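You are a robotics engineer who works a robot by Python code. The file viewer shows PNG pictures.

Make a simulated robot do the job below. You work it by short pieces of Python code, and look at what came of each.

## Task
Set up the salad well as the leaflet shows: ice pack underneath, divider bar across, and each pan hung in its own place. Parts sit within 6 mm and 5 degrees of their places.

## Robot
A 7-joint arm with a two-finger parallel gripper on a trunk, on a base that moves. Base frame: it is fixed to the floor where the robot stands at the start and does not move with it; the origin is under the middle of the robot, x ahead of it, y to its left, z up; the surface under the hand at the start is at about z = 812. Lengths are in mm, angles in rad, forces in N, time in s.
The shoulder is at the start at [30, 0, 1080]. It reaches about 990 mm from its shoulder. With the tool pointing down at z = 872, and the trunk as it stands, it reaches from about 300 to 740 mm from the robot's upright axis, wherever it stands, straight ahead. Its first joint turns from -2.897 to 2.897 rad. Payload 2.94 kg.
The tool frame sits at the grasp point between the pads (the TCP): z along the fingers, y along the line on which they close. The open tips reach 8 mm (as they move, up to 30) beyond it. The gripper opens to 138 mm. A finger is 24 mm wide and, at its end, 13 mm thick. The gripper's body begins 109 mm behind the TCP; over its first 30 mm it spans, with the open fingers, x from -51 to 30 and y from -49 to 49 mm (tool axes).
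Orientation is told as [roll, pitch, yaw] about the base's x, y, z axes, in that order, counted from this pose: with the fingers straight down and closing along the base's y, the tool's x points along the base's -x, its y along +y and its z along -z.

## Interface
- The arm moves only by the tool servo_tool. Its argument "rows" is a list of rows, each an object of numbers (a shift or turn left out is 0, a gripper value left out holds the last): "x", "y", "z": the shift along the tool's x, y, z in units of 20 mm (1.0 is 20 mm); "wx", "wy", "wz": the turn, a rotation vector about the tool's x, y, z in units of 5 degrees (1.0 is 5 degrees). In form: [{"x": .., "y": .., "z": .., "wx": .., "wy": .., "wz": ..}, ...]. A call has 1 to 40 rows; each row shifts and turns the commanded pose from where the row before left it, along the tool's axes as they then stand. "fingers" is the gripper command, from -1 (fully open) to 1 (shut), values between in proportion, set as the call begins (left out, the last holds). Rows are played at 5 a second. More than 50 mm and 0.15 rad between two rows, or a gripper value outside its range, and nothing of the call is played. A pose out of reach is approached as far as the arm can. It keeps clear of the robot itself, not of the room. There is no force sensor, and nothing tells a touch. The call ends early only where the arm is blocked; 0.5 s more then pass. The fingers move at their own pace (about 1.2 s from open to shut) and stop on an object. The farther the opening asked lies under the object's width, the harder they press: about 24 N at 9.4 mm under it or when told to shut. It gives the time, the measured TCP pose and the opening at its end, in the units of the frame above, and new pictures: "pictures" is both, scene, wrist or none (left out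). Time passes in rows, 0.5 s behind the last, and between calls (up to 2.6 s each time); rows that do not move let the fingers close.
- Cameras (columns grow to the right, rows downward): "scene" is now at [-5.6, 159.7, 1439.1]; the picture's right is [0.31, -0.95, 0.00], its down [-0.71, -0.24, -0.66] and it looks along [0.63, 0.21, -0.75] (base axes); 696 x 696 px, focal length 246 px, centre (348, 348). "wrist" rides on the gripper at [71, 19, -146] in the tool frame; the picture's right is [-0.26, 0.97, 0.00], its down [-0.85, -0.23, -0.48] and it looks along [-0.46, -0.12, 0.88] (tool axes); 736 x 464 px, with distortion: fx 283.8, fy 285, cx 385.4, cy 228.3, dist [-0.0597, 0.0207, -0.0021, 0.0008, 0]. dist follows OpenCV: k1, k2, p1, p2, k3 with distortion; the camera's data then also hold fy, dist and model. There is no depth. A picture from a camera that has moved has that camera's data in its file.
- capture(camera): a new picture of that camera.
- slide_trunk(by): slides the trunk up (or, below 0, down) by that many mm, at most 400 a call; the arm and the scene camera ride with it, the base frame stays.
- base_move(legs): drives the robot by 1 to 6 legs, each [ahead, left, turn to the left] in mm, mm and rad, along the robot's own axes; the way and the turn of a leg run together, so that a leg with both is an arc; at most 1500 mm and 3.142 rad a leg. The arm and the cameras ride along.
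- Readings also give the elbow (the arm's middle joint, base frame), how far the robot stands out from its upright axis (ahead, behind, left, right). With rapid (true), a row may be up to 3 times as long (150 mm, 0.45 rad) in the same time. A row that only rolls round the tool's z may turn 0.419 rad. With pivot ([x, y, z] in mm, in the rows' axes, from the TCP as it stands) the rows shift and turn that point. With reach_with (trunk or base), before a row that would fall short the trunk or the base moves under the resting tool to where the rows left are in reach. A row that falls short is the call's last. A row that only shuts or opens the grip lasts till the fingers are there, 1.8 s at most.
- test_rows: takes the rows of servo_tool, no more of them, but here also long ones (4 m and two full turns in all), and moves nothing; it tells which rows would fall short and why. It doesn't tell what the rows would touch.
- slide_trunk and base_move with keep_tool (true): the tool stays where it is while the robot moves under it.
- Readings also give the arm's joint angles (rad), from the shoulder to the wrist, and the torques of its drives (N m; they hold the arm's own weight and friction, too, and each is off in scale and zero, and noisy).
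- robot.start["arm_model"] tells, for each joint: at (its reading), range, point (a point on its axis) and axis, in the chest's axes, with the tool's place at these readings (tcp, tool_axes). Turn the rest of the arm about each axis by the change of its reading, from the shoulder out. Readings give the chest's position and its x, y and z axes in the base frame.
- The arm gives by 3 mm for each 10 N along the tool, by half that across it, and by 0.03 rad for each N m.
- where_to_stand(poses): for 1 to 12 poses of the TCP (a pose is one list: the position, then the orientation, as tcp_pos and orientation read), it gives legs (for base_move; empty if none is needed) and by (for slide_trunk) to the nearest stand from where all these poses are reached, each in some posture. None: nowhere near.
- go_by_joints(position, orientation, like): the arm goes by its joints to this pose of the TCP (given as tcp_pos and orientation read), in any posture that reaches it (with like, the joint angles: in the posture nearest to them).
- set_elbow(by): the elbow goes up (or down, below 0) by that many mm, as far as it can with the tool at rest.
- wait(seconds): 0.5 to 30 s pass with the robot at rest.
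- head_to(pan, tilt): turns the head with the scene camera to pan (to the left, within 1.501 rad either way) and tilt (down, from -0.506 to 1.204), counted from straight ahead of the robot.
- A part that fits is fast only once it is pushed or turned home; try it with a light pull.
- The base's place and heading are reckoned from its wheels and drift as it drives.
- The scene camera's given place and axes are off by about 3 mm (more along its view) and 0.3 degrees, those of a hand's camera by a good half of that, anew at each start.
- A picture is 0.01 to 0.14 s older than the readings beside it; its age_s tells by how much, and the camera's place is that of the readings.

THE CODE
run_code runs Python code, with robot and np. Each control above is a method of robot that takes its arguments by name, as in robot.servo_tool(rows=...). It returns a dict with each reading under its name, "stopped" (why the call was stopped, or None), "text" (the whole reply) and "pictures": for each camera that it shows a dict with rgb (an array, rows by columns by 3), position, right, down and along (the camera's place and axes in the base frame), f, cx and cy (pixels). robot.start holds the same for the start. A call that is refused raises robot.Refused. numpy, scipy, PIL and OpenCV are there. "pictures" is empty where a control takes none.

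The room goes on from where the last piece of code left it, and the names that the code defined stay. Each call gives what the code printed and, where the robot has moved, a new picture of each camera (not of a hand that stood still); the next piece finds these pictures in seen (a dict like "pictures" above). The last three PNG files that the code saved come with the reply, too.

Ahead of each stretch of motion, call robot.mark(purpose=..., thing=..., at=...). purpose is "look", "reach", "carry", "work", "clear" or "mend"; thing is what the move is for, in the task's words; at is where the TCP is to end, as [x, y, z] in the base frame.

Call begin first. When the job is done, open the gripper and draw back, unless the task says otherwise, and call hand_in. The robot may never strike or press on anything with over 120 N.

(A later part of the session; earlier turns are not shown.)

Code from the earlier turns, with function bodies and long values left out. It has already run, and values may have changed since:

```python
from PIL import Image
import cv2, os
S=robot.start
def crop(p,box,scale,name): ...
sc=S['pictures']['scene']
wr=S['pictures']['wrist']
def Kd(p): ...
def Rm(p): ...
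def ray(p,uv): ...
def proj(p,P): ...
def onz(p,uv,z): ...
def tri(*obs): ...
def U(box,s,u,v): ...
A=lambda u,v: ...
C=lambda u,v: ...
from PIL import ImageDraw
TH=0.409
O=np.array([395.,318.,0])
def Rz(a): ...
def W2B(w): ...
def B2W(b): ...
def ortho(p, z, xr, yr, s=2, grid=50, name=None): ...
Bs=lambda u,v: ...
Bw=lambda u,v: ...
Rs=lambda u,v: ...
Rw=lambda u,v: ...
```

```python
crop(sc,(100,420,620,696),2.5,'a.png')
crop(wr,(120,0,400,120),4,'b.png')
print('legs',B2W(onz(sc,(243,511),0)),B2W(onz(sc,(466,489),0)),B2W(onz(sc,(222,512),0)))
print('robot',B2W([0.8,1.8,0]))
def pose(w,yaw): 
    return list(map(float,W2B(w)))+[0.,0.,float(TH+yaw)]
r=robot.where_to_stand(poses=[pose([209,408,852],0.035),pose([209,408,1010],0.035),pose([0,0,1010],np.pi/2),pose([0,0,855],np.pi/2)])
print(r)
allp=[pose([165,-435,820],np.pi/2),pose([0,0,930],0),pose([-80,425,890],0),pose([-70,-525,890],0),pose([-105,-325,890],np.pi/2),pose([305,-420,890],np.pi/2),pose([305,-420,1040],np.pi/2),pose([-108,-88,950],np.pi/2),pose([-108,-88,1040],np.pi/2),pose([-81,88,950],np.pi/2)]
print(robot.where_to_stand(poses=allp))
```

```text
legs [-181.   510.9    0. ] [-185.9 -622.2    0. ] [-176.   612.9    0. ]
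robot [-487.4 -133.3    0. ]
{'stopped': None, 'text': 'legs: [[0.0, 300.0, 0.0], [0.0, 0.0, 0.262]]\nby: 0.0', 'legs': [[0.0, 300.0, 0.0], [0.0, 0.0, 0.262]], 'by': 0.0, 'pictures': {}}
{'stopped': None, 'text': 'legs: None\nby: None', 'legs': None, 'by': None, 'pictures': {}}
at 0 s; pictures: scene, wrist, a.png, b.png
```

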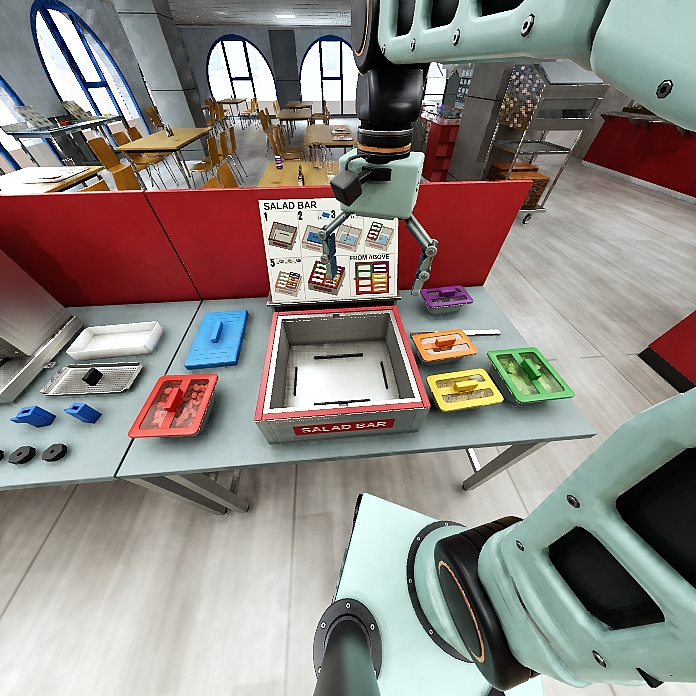

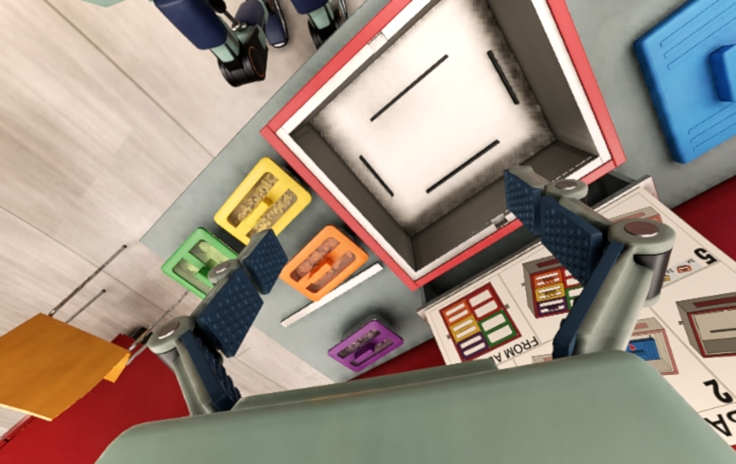

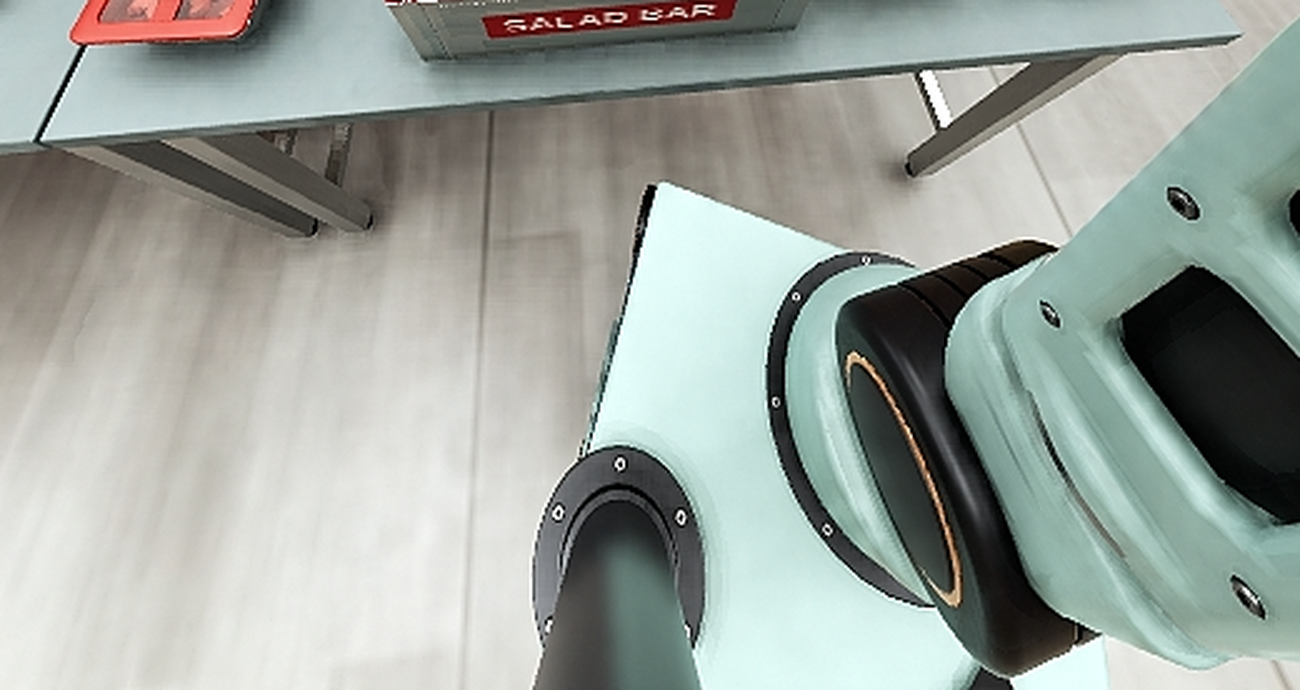

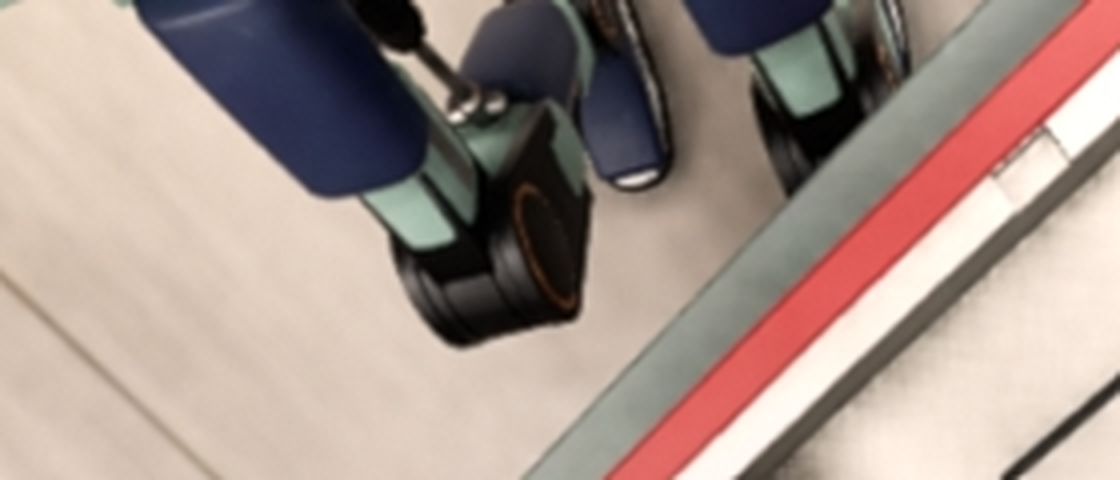

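```python
for n,uv in [('knee R tip',(248,83)),('thigh cover low',(212,46)),('thigh top',(165,2)),('mint at top',(110,3)),('foot tip',(279,46)),('L cover low',(312,11))]:
    print(n,[ (z,onz(wr,uv,z)[:2].round()) for z in (0,300,400,500,600,700,800,900)])
for z in (800,850,900,940): print(z,onz(sc,(361,493),z),onz(sc,(335,600),z),onz(sc,(436,520),z))
```

```text
knee R tip [(0, array([ 156., -321.])), (300, array([ 186., -192.])), (400, array([ 196., -149.])), (500, array([ 206., -106.])), (600, array([216., -63.])), (700, array([226., -20.])), (800, array([236.,  23.])), (900, array([246.,  66.]))]
thigh cover low [(0, array([  -9., -401.])), (300, array([  58., -254.])), (400, array([  80., -205.])), (500, array([ 102., -156.])), (600, array([ 124., -107.])), (700, array([147., -58.])), (800, array([169.,  -9.])), (900, array([191.,  40.]))]
thigh top [(0, array([-187., -502.])), (300, array([ -81., -333.])), (400, array([ -45., -276.])), (500, array([ -10., -220.])), (600, array([  26., -163.])), (700, array([  61., -107.])), (800, array([ 97., -50.])), (900, array([132.,   6.]))]
mint at top [(0, array([-239., -711.])), (300, array([-121., -495.])), (400, array([ -82., -423.])), (500, array([ -42., -351.])), (600, array([  -3., -279.])), (700, array([  36., -207.])), (800, array([  76., -135.])), (900, array([115., -63.]))]
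foot tip [(0, array([  68., -134.])), (300, array([118., -47.])), (400, array([134., -18.])), (500, array([151.,  11.])), (600, array([167.,  41.])), (700, array([184.,  70.])), (800, array([200.,  99.])), (900, array([217., 128.]))]
L cover low [(0, array([-5., 39.])), (300, array([61., 88.])), (400, array([ 83., 104.])), (500, array([105., 120.])), (600, array([127., 136.])), (700, array([149., 153.])), (800, array([171., 169.])), (900, array([193., 185.]))]
800 [122.7 170.9 800. ] [-56.3 167.8 800. ] [124.4   4.  800. ]
850 [112.6 170.  850. ] [-52.4 167.1 850. ] [114.3  16.2 850. ]
900 [102.6 169.1 900. ] [-48.4 166.5 900. ] [104.1  28.4 900. ]
940 [ 94.6 168.4 940. ] [-45.2 166.  940. ] [ 95.9  38.1 940. ]
at 0 s; pictures: none, as the robot has not moved
```

```python
from scipy.spatial.transform import Rotation as Rot
R0=np.diag([-1.,1,-1])
def Rtool(o): return Rot.from_euler('xyz',o).as_matrix()@R0
last=S
def show(r):
    global last
    last=r
    o=r['orientation']
    print('t',r['time_s'],'stopped',r['stopped'],'tcpW',B2W(r['tcp_pos']),'rp',o[:2],'yawW %.4f'%(o[2]-TH),'gap',r['finger_gap'],'q',r['joint angles'],'chest',r['chest position'],'base',r['robot x, y, heading'])
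    return r
def leg_to(wx,wy,hd):
    x,y,h=last['robot x, y, heading']
    d=Rz(-h)@(W2B([wx,wy,0])-np.array([x,y,0])); t=TH+hd-h
    if abs(t)<1e-4: return [float(d[0]),float(d[1]),0.]
    V=np.array([[np.sin(t),-(1-np.cos(t))],[1-np.cos(t),np.sin(t)]])/t
    a=np.linalg.solve(V,d[:2]); return [float(a[0]),float(a[1]),float(t)]
L=leg_to(-445,215,0); print(L)
robot.mark(purpose='reach',thing='ice pack',at=[float(v) for v in W2B([209,408,852])])
r=show(robot.base_move(legs=[L])); print(r['text'])
r=show(robot.head_to(pan=-0.4,tilt=0.8))
```

```text
[-29.394461518653696, 352.1578999745837, 0.409]
t 3.5 stopped None tcpW [ -83.5  440.7 1197.2] rp [-0.002, -0.001] yawW -0.0060 gap 137.9 q [-0.574, 0.065, 0.051, 1.51, -0.003, 1.566, 0.625] chest [-97.3, 330.0, 1080.1] base [-99.9, 332.5, 0.406]
time_s: 3.5
tcp_pos: [143.1, 689.1, 1197.2]
orientation: [-0.002, -0.001, 0.403]
finger_gap: 137.9
joint angles: [-0.574, 0.065, 0.051, 1.51, -0.003, 1.566, 0.625]
joint torques: [0.23, -10.56, 0.04, -8.12, -0.03, 0.05, 0.04]
elbow: [-38.1, 392.6, 1436.1]
trunk travel left (down, up): [-300.0, 154.0]
robot x, y, heading: [-99.9, 332.5, 0.406]
stands out: [412.0, 283.0, 330.0, 283.0]
chest position: [-97.3, 330.0, 1080.1]
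chest axes: [[0.9208, 0.39, 0.0002], [-0.39, 0.9208, -0.0003], [-0.0003, 0.0002, 1.0]]
head pan, tilt: [0.319, 0.845]
t 5.0 stopped None tcpW [ -83.2  440.1 1197.1] rp [0.001, -0.001] yawW -0.0090 gap 137.9 q [-0.574, 0.065, 0.051, 1.511, -0.003, 1.566, 0.623] chest [-97.0, 329.8, 1080.1] base [-99.8, 332.4, 0.404]
at 5 s; pictures: scene, wrist
```

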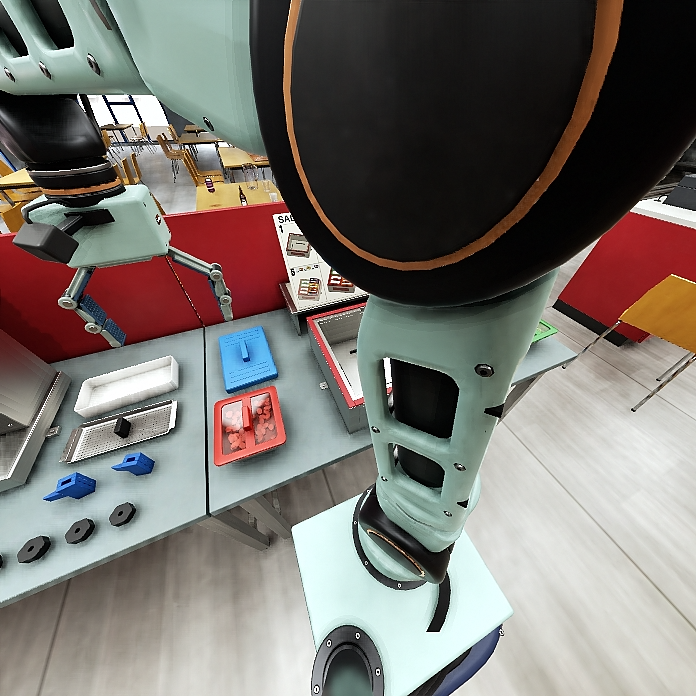

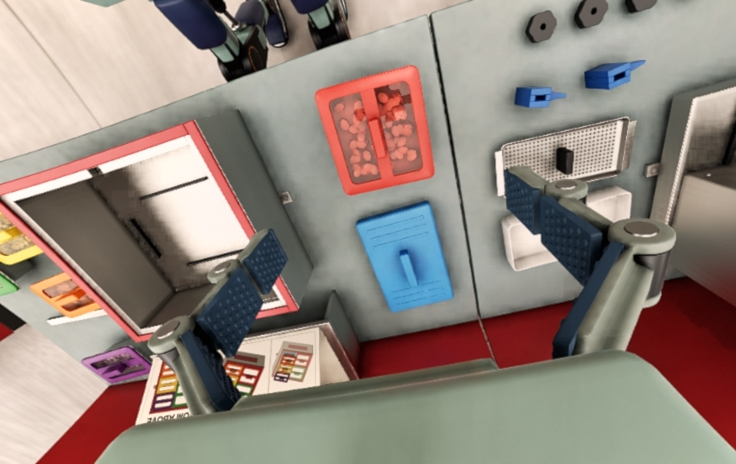

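```python
sc1,wr1=seen['scene'],seen['wrist']
print({k:v for k,v in wr1.items() if k!='rgb'})
ortho(wr1,838,(40,380),(290,530),3,name='a.png')
ortho(sc1,838,(40,380),(290,530),3,name='b.png')
ortho(wr1,937,(-220,220),(-240,240),2,name='c.png')
```

```text
{'position': array([  70.6,  679.7, 1344.4]), 'right': array([-0.1,  1. , -0. ]), 'down': array([0.9, 0.1, 0.5]), 'along': array([ 0.5,  0.1, -0.9]), 'f': 283.8, 'cx': 385.4, 'cy': 228.3, 'fy': 285.0, 'dist': array([-0.1,  0. , -0. ,  0. ,  0. ]), 'model': 'radial', 'age_s': 0.034}
at 5 s; pictures: a.png, b.png, c.png
```

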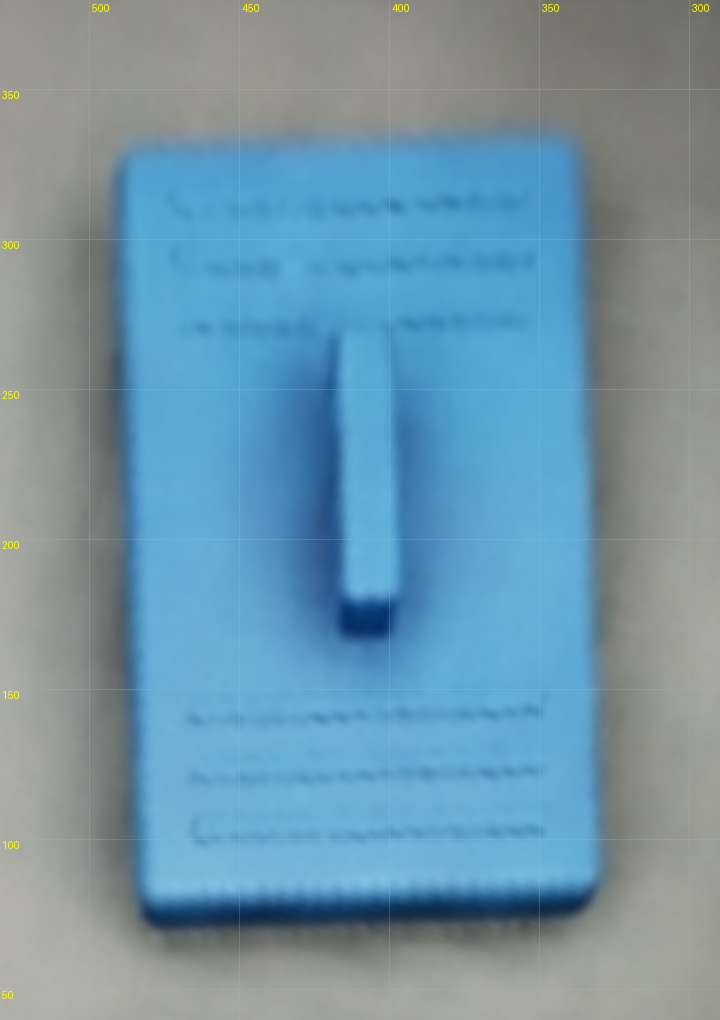

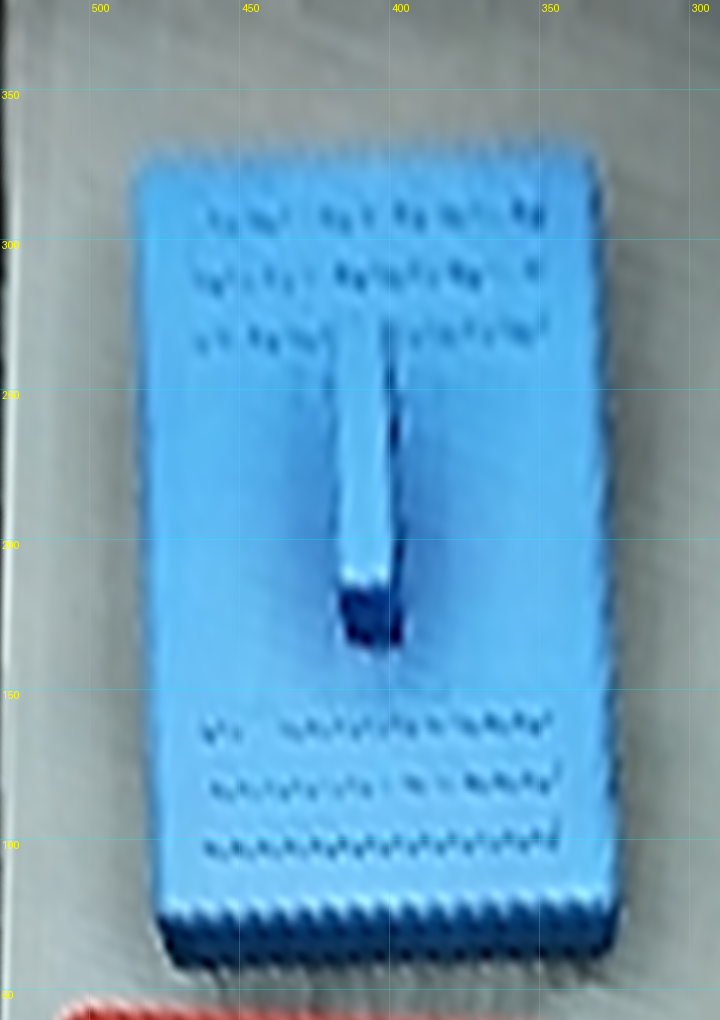

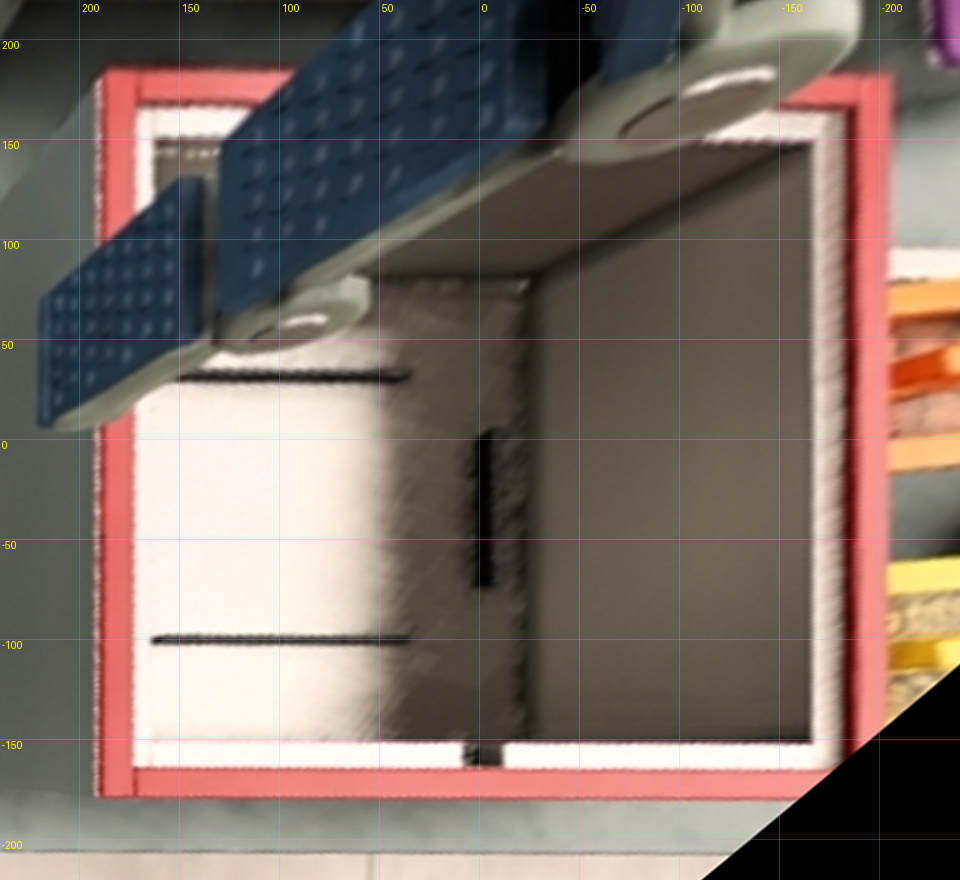

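```python
def sstep(t): t=np.clip(t,0,1); return t*t*(3-2*t)
def cur():
    return np.array(last['tcp_pos'],float),Rtool(last['orientation'])
def plan(wps,yaw=None,rad=60,turn=(0,1),vmax=42,acc=11,vend=None,start=None,rp=(0,0)):
    """wps: waypoints in well frame; yaw: end yaw in well frame. Rounded corners, eased speed."""
    p0,Ra=cur() if start is None else start
    P=[p0]+[W2B(w) for w in wps]
    pts=[P[0]]
    for i in range(1,len(P)-1):
        a,b,c=P[i-1],P[i],P[i+1]
        rr=rad[i-1] if np.ndim(rad) else rad
        l1,l2=np.linalg.norm(b-a),np.linalg.norm(c-b)
        r1=min(rr,l1*(0.95 if i==1 else .5)); r2=min(rr,l2*(0.95 if i==len(P)-2 else .5))
        s,e=b+(a-b)/l1*r1,b+(c-b)/l2*r2
        for t in np.linspace(0,1,25): pts.append((1-t)**2*s+2*t*(1-t)*b+t*t*e)
    pts.append(P[-1]); pts=np.array(pts)
    d=np.r_[0,np.cumsum(np.linalg.norm(np.diff(pts,axis=0),axis=1))]; Ltot=max(d[-1],1e-6)
    N=600; s=np.linspace(0,Ltot,N+1)
    Q=np.stack([np.interp(s,d,pts[:,k]) for k in range(3)],1)
    e0=Rot.from_matrix(Ra@R0).as_euler('xyz')
    y1=e0[2] if yaw is None else TH+yaw
    y0=e0[2]+2*np.pi*np.round((y1-e0[2])/(2*np.pi)) if abs(y1-e0[2])>np.pi*1.2 else e0[2]
    u=sstep((s/Ltot-turn[0])/(turn[1]-turn[0])); u2=sstep(s/Ltot/0.7)
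    E=np.stack([e0[0]+(rp[0]-e0[0])*u2,e0[1]+(rp[1]-e0[1])*u2,y0+(y1-y0)*u],1)
    ds=Ltot/N
    v=np.minimum(vmax,0.135/np.maximum(np.abs(np.gradient(E[:,2],ds)),1e-9))
    T=np.gradient(Q,ds,axis=0); kap=np.linalg.norm(np.gradient(T,ds,axis=0),axis=1)
    kap=np.convolve(kap,np.ones(15)/15,'same')
    v=np.minimum(v,np.sqrt(1.8*acc/np.maximum(kap,1e-9)))
    if vend: v[s>Ltot-vend[0]]=np.minimum(v[s>Ltot-vend[0]],vend[1])
    v[0]=v[-1]=min(1.0,Ltot/4)
    for i in range(1,N+1): v[i]=min(v[i],np.sqrt(v[i-1]**2+2*acc*ds))
    for i in range(N-1,-1,-1): v[i]=min(v[i],np.sqrt(v[i+1]**2+2*acc*ds))
    t=np.r_[0,np.cumsum(ds/((v[1:]+v[:-1])/2))]; n=int(np.ceil(t[-1]))
    si=np.interp(np.linspace(0,t[-1],n+1)[1:],t,s)
    rows=[];pp,Rp=p0,Ra
    for x in si:
        q=np.array([np.interp(x,s,Q[:,k]) for k in range(3)]); Rq=Rtool([np.interp(x,s,E[:,k]) for k in range(3)])
        dl=Rp.T@(q-pp)/20; w=Rot.from_matrix(Rp.T@Rq).as_rotvec()/np.radians(5)
        rows.append(dict(zip(('x','y','z','wx','wy','wz'),map(float,np.r_[dl,w])))); pp,Rp=q,Rq
    return rows
def fcmd(gap): return float(np.clip(1-gap/69.,-1,1))
def mark(purpose,thing,w): robot.mark(purpose=purpose,thing=thing,at=[float(round(v,1)) for v in W2B(w)])
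def go(rows,gap=None,pictures='both',**k):
    if gap is not None: k['fingers']=fcmd(gap)
    if pictures: k['pictures']=pictures
    return show(robot.servo_tool(rows=rows,**k))
rows=plan([[209,409,1060],[209,409,945]],yaw=0.025,rad=110)
print(len(rows)); t=robot.test_rows(rows=rows); print(t['text'])
```

```text
14
every row is in reach
at 5 s; pictures: scene, wrist
```

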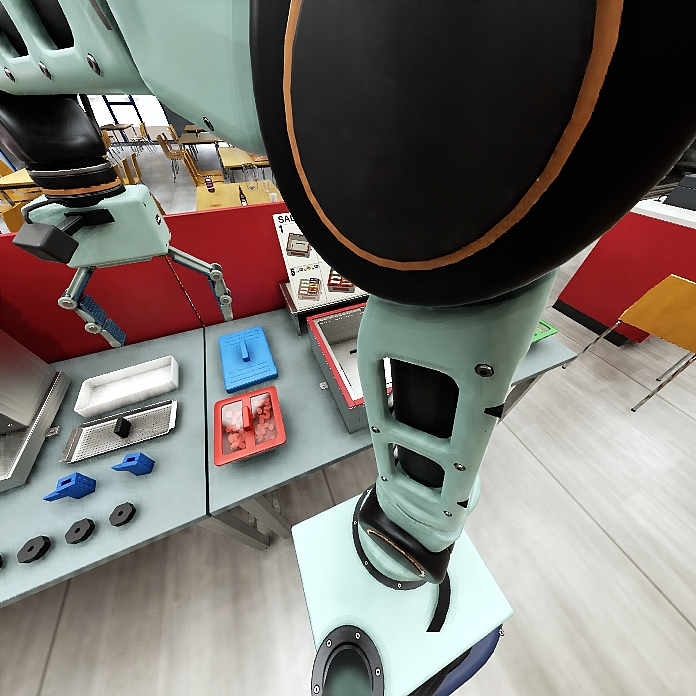

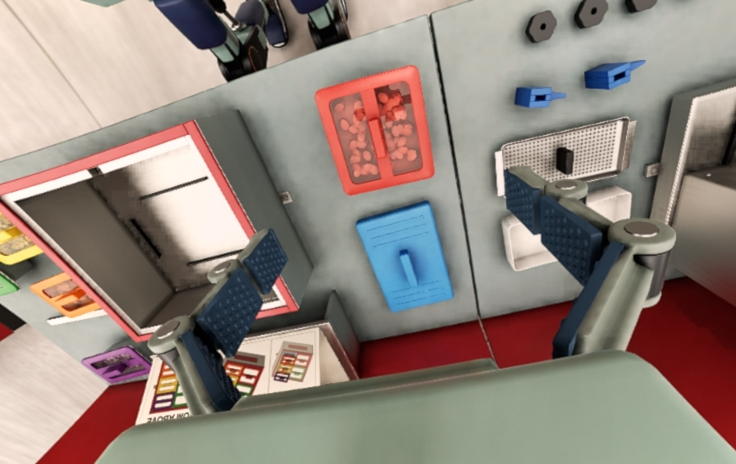

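```python
mark('reach','ice pack',[209,409,872])
r=go(rows,gap=50)
```

```text
t 8.3 stopped None tcpW [209.5 409.8 943.1] rp [-0.002, 0.003] yawW 0.0220 gap 49.6 q [-0.326, 0.941, -0.014, 0.869, 0.012, 1.335, 0.286] chest [-97.0, 329.8, 1080.1] base [-99.8, 332.4, 0.404]
at 8 s; pictures: scene, wrist
```

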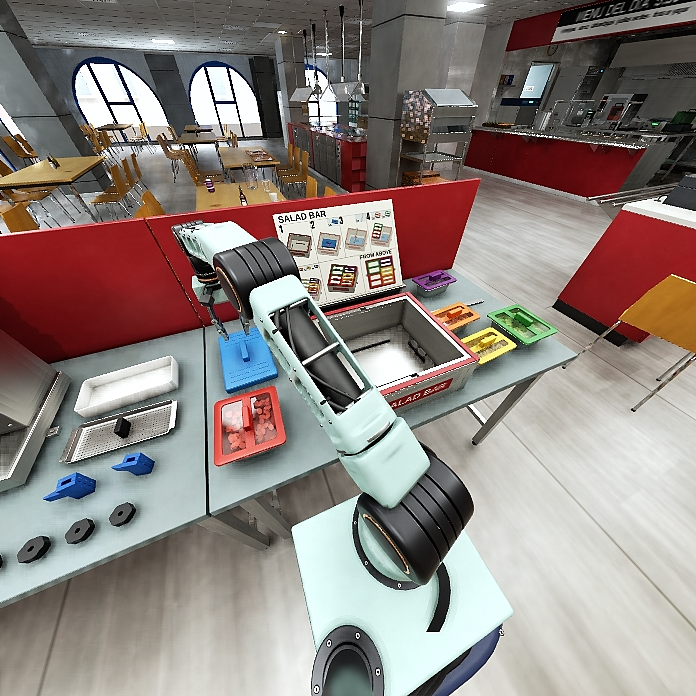

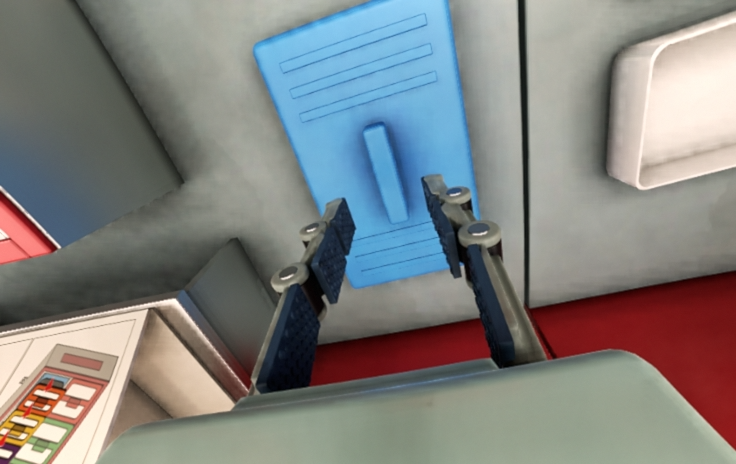

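```python
sc2,wr2=seen['scene'],seen['wrist']; st2=last
crop(sc2,(265,190,415,310),7,'a.png')
crop(wr2,(290,100,510,320),5,'b.png')
ortho(wr2,838,(60,360),(300,520),3,name='c.png')
```

```text
at 8 s; pictures: a.png, b.png, c.png
```

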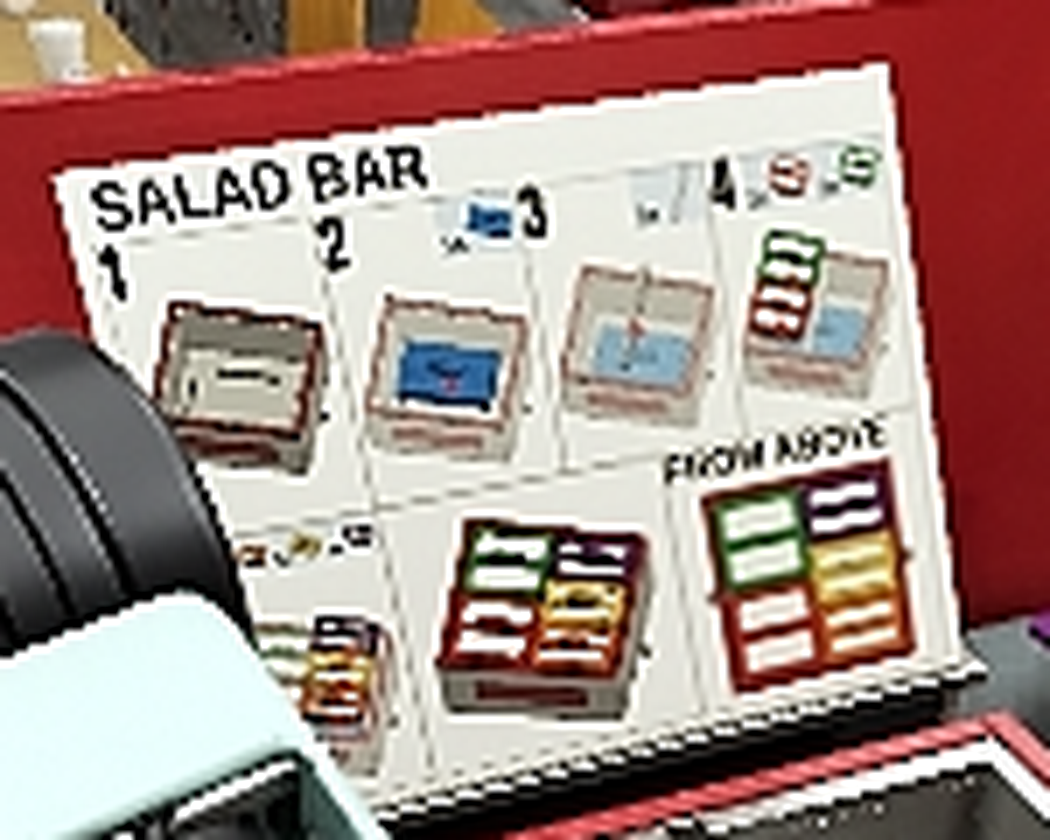

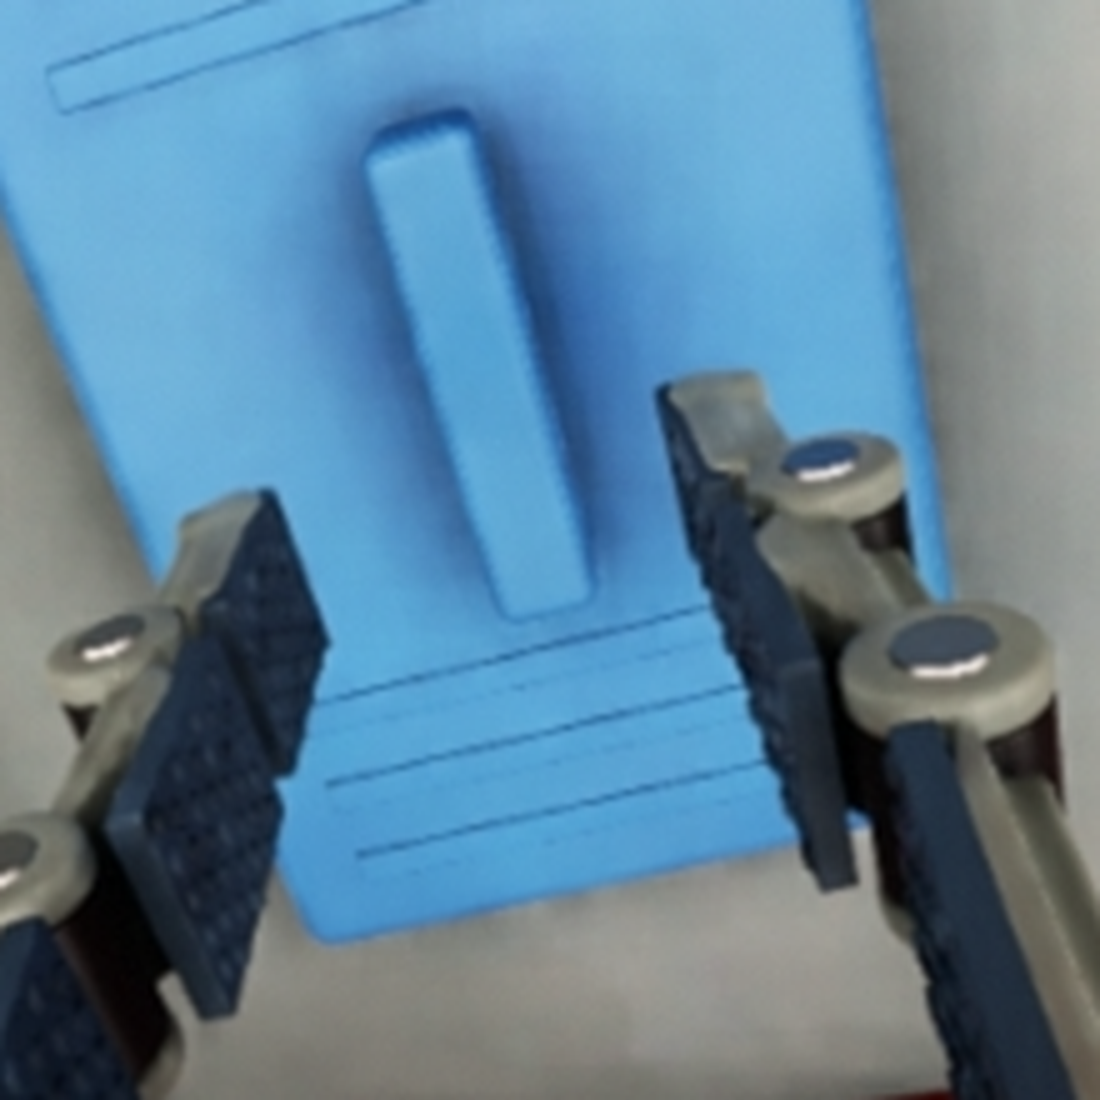

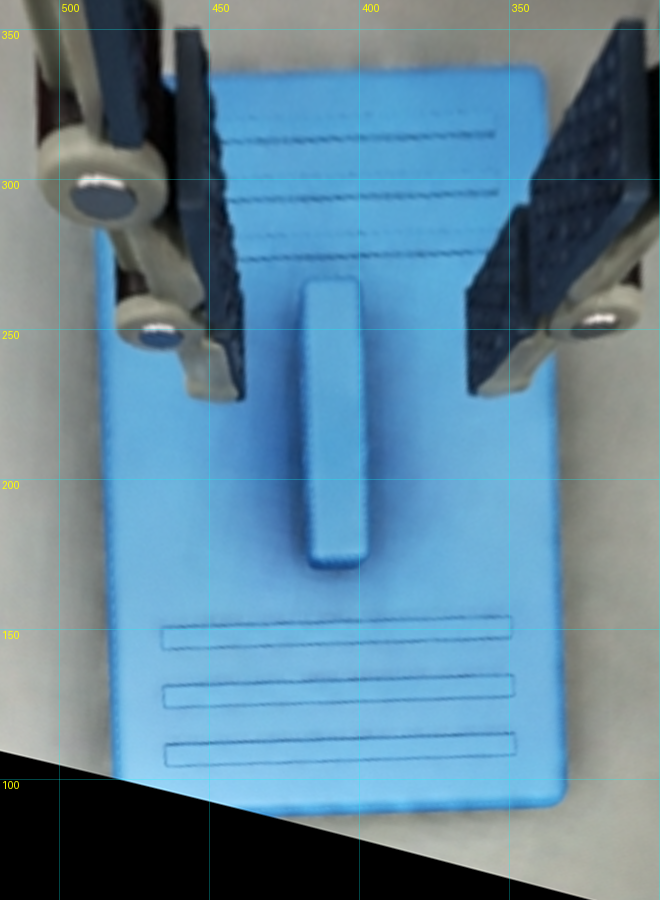

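```python
def toolcam(p,st):
    R=Rtool(st['orientation']);t=np.array(st['tcp_pos'])
    q=dict(p); q['position']=R.T@(p['position']-t)
    for k in('right','down','along'): q[k]=R.T@p[k]
    return q
tc=toolcam(wr2,st2); print(tc['position'],np.round(Rm(tc),4).tolist())
F=lambda u,v:U((290,100),5,u,v)
def onplane(p,uv,k,val):
    o,v=ray(p,uv); return o+v*(val-o[k])/v[k]
for n,uv,y in [('L tip near',F(272,490),-24.8),('L tip far',F(330,640),-24.8),('L pad root near',F(212,605),-24.8),('L pad root far',F(296,772),-24.8),('R tip near',F(657,388),24.8)]:
    print(n,onplane(tc,uv,1,y),onplane(tc,uv,0,12 if 'near' in n else -12))
tc0=toolcam(wr,S)
for n,uv in [('open R tip near',C(793,512)),('open L tip near',Rw(551,403)),('open L tip far',Rw(622,545))]:
    print(n,onplane(tc0,uv,1,69 if 'R' in n else -69))
def fromortho(p,z,xr,yr,s,u,v): return proj(p,W2B([xr[1]-v/s,yr[1]-u/s,z]))
o1=lambda u,v:fromortho(wr1,838,(40,380),(290,530),3,u,v); o2=lambda u,v:fromortho(wr2,838,(60,360),(300,520),3,u,v); os1=lambda u,v:fromortho(sc1,838,(40,380),(290,530),3,u,v)
for n,a,b,c in [('h top near',o1(370,598),o2(338,556),os1(365,583)),('h top far',o1(364,325),o2(330,278),os1(361,312)),('h base near',o1(367,637),o2(338,569),os1(372,648)),('BR',o1(578,135),o2(543,66),os1(596,148))]:
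    X,e=tri((wr1,a),(wr2,b)); print(n,B2W(X),e); X,e=tri((wr1,a),(wr2,b),(sc1,c)); print('   ',B2W(X),e)
```

```text
[  70.9   18.5 -147.3] [[-0.2626, 0.965, -0.0021], [-0.8483, -0.2317, -0.4762], [-0.4599, -0.1232, 0.8794]]
L tip near [ 11.4 -24.8  20.9] [ 12.  -24.3  19.2]
L tip far [-12.  -24.8  22.6] [-12.  -24.8  22.6]
L pad root near [ 15.  -24.8 -18.2] [ 12.  -27.1 -11.4]
L pad root far [ -9.8 -24.8 -12.8] [-12.  -26.   -9.2]
R tip near [16.3 24.8  7.7] [12.  25.3 19.8]
open R tip near [13.4 69.  -2. ]
open L tip near [  9.7 -69.    5.9]
open L tip far [-14.1 -69.    5.2]
h top near [173.  408.1 849.7] [array([0.1, 0. ]), array([-0.2,  0. ])]
    [173.3 407.5 849.3] [array([-0.2,  0.1]), array([-0.7,  0.6]), array([-0.3,  0.2])]
h top far [260.3 410.5 851.7] [array([0.2, 0. ]), array([-0.5,  0.1])]
    [262.9 409.4 848.2] [array([-0.1, -0. ]), array([-1.1,  1. ]), array([-0.4,  0.3])]
h base near [171.  407.  832.9] [array([-0.,  0.]), array([ 0.1, -0. ])]
    [171.3 407.  831.4] [array([-0.1, -0.2]), array([0.2, 0.1]), array([ 0. , -0.1])]
BR [350.9 333.3 821.6] [array([-0.,  0.]), array([-0., -0.])]
    [352.5 332.5 820.3] [array([-0.1,  0.2]), array([-0.1,  0.4]), array([-0.1,  0.2])]
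at 8 s; pictures: none, as the robot has not moved
```

```python
r=go(plan([[215,409.5,861]],yaw=0.03,vmax=30,acc=8),pictures='wrist'); wr3=r['pictures']['wrist']; st3=r
Z=dict(x=0,y=0,z=0)
r=go([Z],gap=0); wr4=r['pictures']['wrist']; st4=r; print(r['joint torques'])
crop(wr4,(290,100,510,320),5,'b.png')
```

```text
t 10.0 stopped None tcpW [215.  409.6 862.8] rp [0.0, 0.003] yawW 0.0300 gap 49.6 q [-0.323, 1.031, -0.012, 0.929, 0.01, 1.183, 0.274] chest [-97.0, 329.8, 1080.1] base [-99.8, 332.4, 0.404]
t 10.7 stopped None tcpW [214.6 407.9 861.6] rp [-0.001, 0.003] yawW 0.0300 gap 19.9 q [-0.323, 1.031, -0.012, 0.925, 0.01, 1.187, 0.274] chest [-97.0, 329.8, 1080.1] base [-99.8, 332.4, 0.404]
[-0.09, -23.18, -0.08, -8.44, -0.03, 0.13, 0.05]
at 11 s; pictures: scene, wrist, b.png
```

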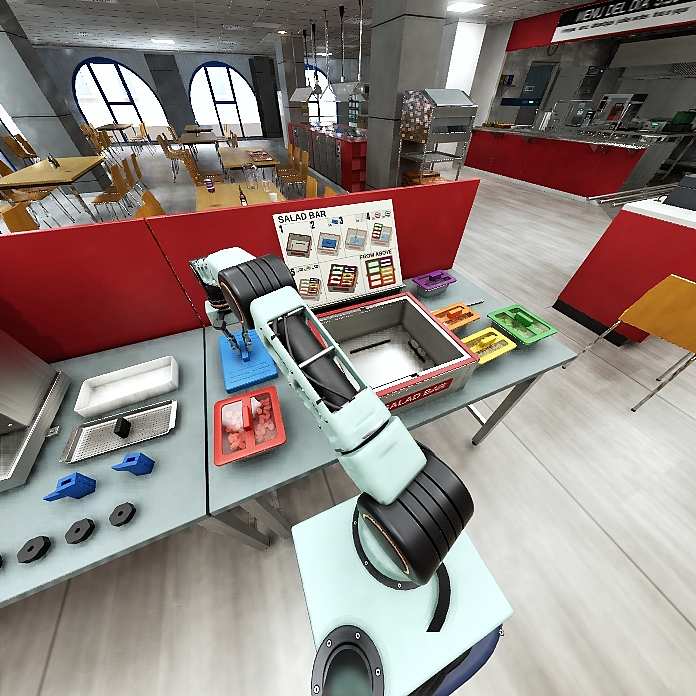

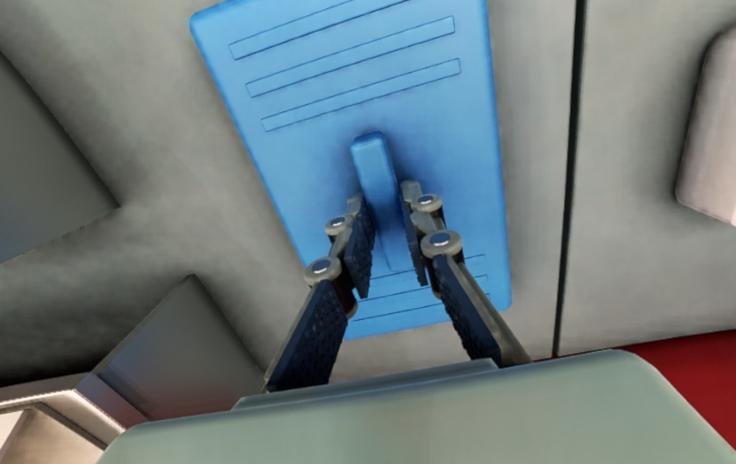

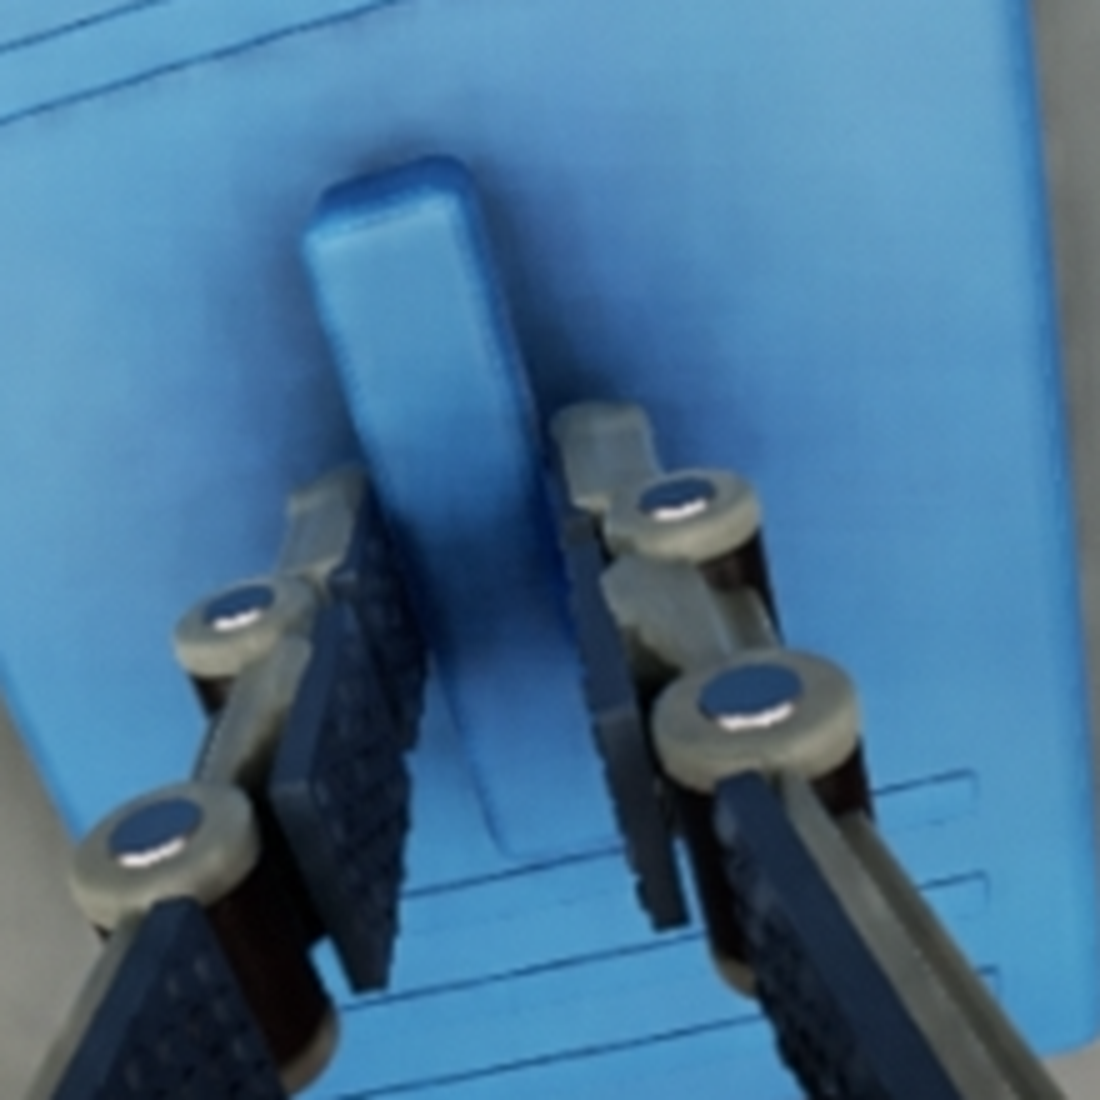

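```python
from scipy.optimize import least_squares
from scipy.ndimage import map_coordinates
np.set_printoptions(precision=2,suppress=True,linewidth=170)
def orthoT(p,st,z,xr,yr,s=3,name=None,grid=25):
    # tool frame view: up = -x tool, left = +y tool
    q=toolcam(p,st)
    xs=xr[1]-(np.arange(int((xr[1]-xr[0])*s))+.5)/s; ys=yr[1]-(np.arange(int((yr[1]-yr[0])*s))+.5)/s
    X,Y=np.meshgrid(xs,ys,indexing='ij')
    uv=proj(q,np.stack([-X,Y,np.full_like(X,z)],-1)).astype(np.float32)
    I=Image.fromarray(cv2.remap(p['rgb'],uv[...,0],uv[...,1],cv2.INTER_CUBIC)); D=ImageDraw.Draw(I,'RGBA')
    for x in range(int(np.ceil(xr[0]/grid))*grid,int(xr[1])+1,grid):
        r=(xr[1]-x)*s-.5; D.line([(0,r),(I.width,r)],fill=(0,255,255,60)); D.text((2,r),str(x),fill=(255,255,0,255))
    for y in range(int(np.ceil(yr[0]/grid))*grid,int(yr[1])+1,grid):
        c=(yr[1]-y)*s-.5; D.line([(c,0),(c,I.height)],fill=(0,255,255,60)); D.text((c+2,2),str(y),fill=(255,255,0,255))
    if name: I.save(name)
    return I
ortho(wr3,833,(60,360),(300,520),3,name='a.png')
ortho(wr2,833,(60,360),(300,520),3,name='b.png')
orthoT(wr4,st4,28.5,(-150,150),(-110,110),3,name='c.png')
```

```text
at 11 s; pictures: a.png, b.png, c.png
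```

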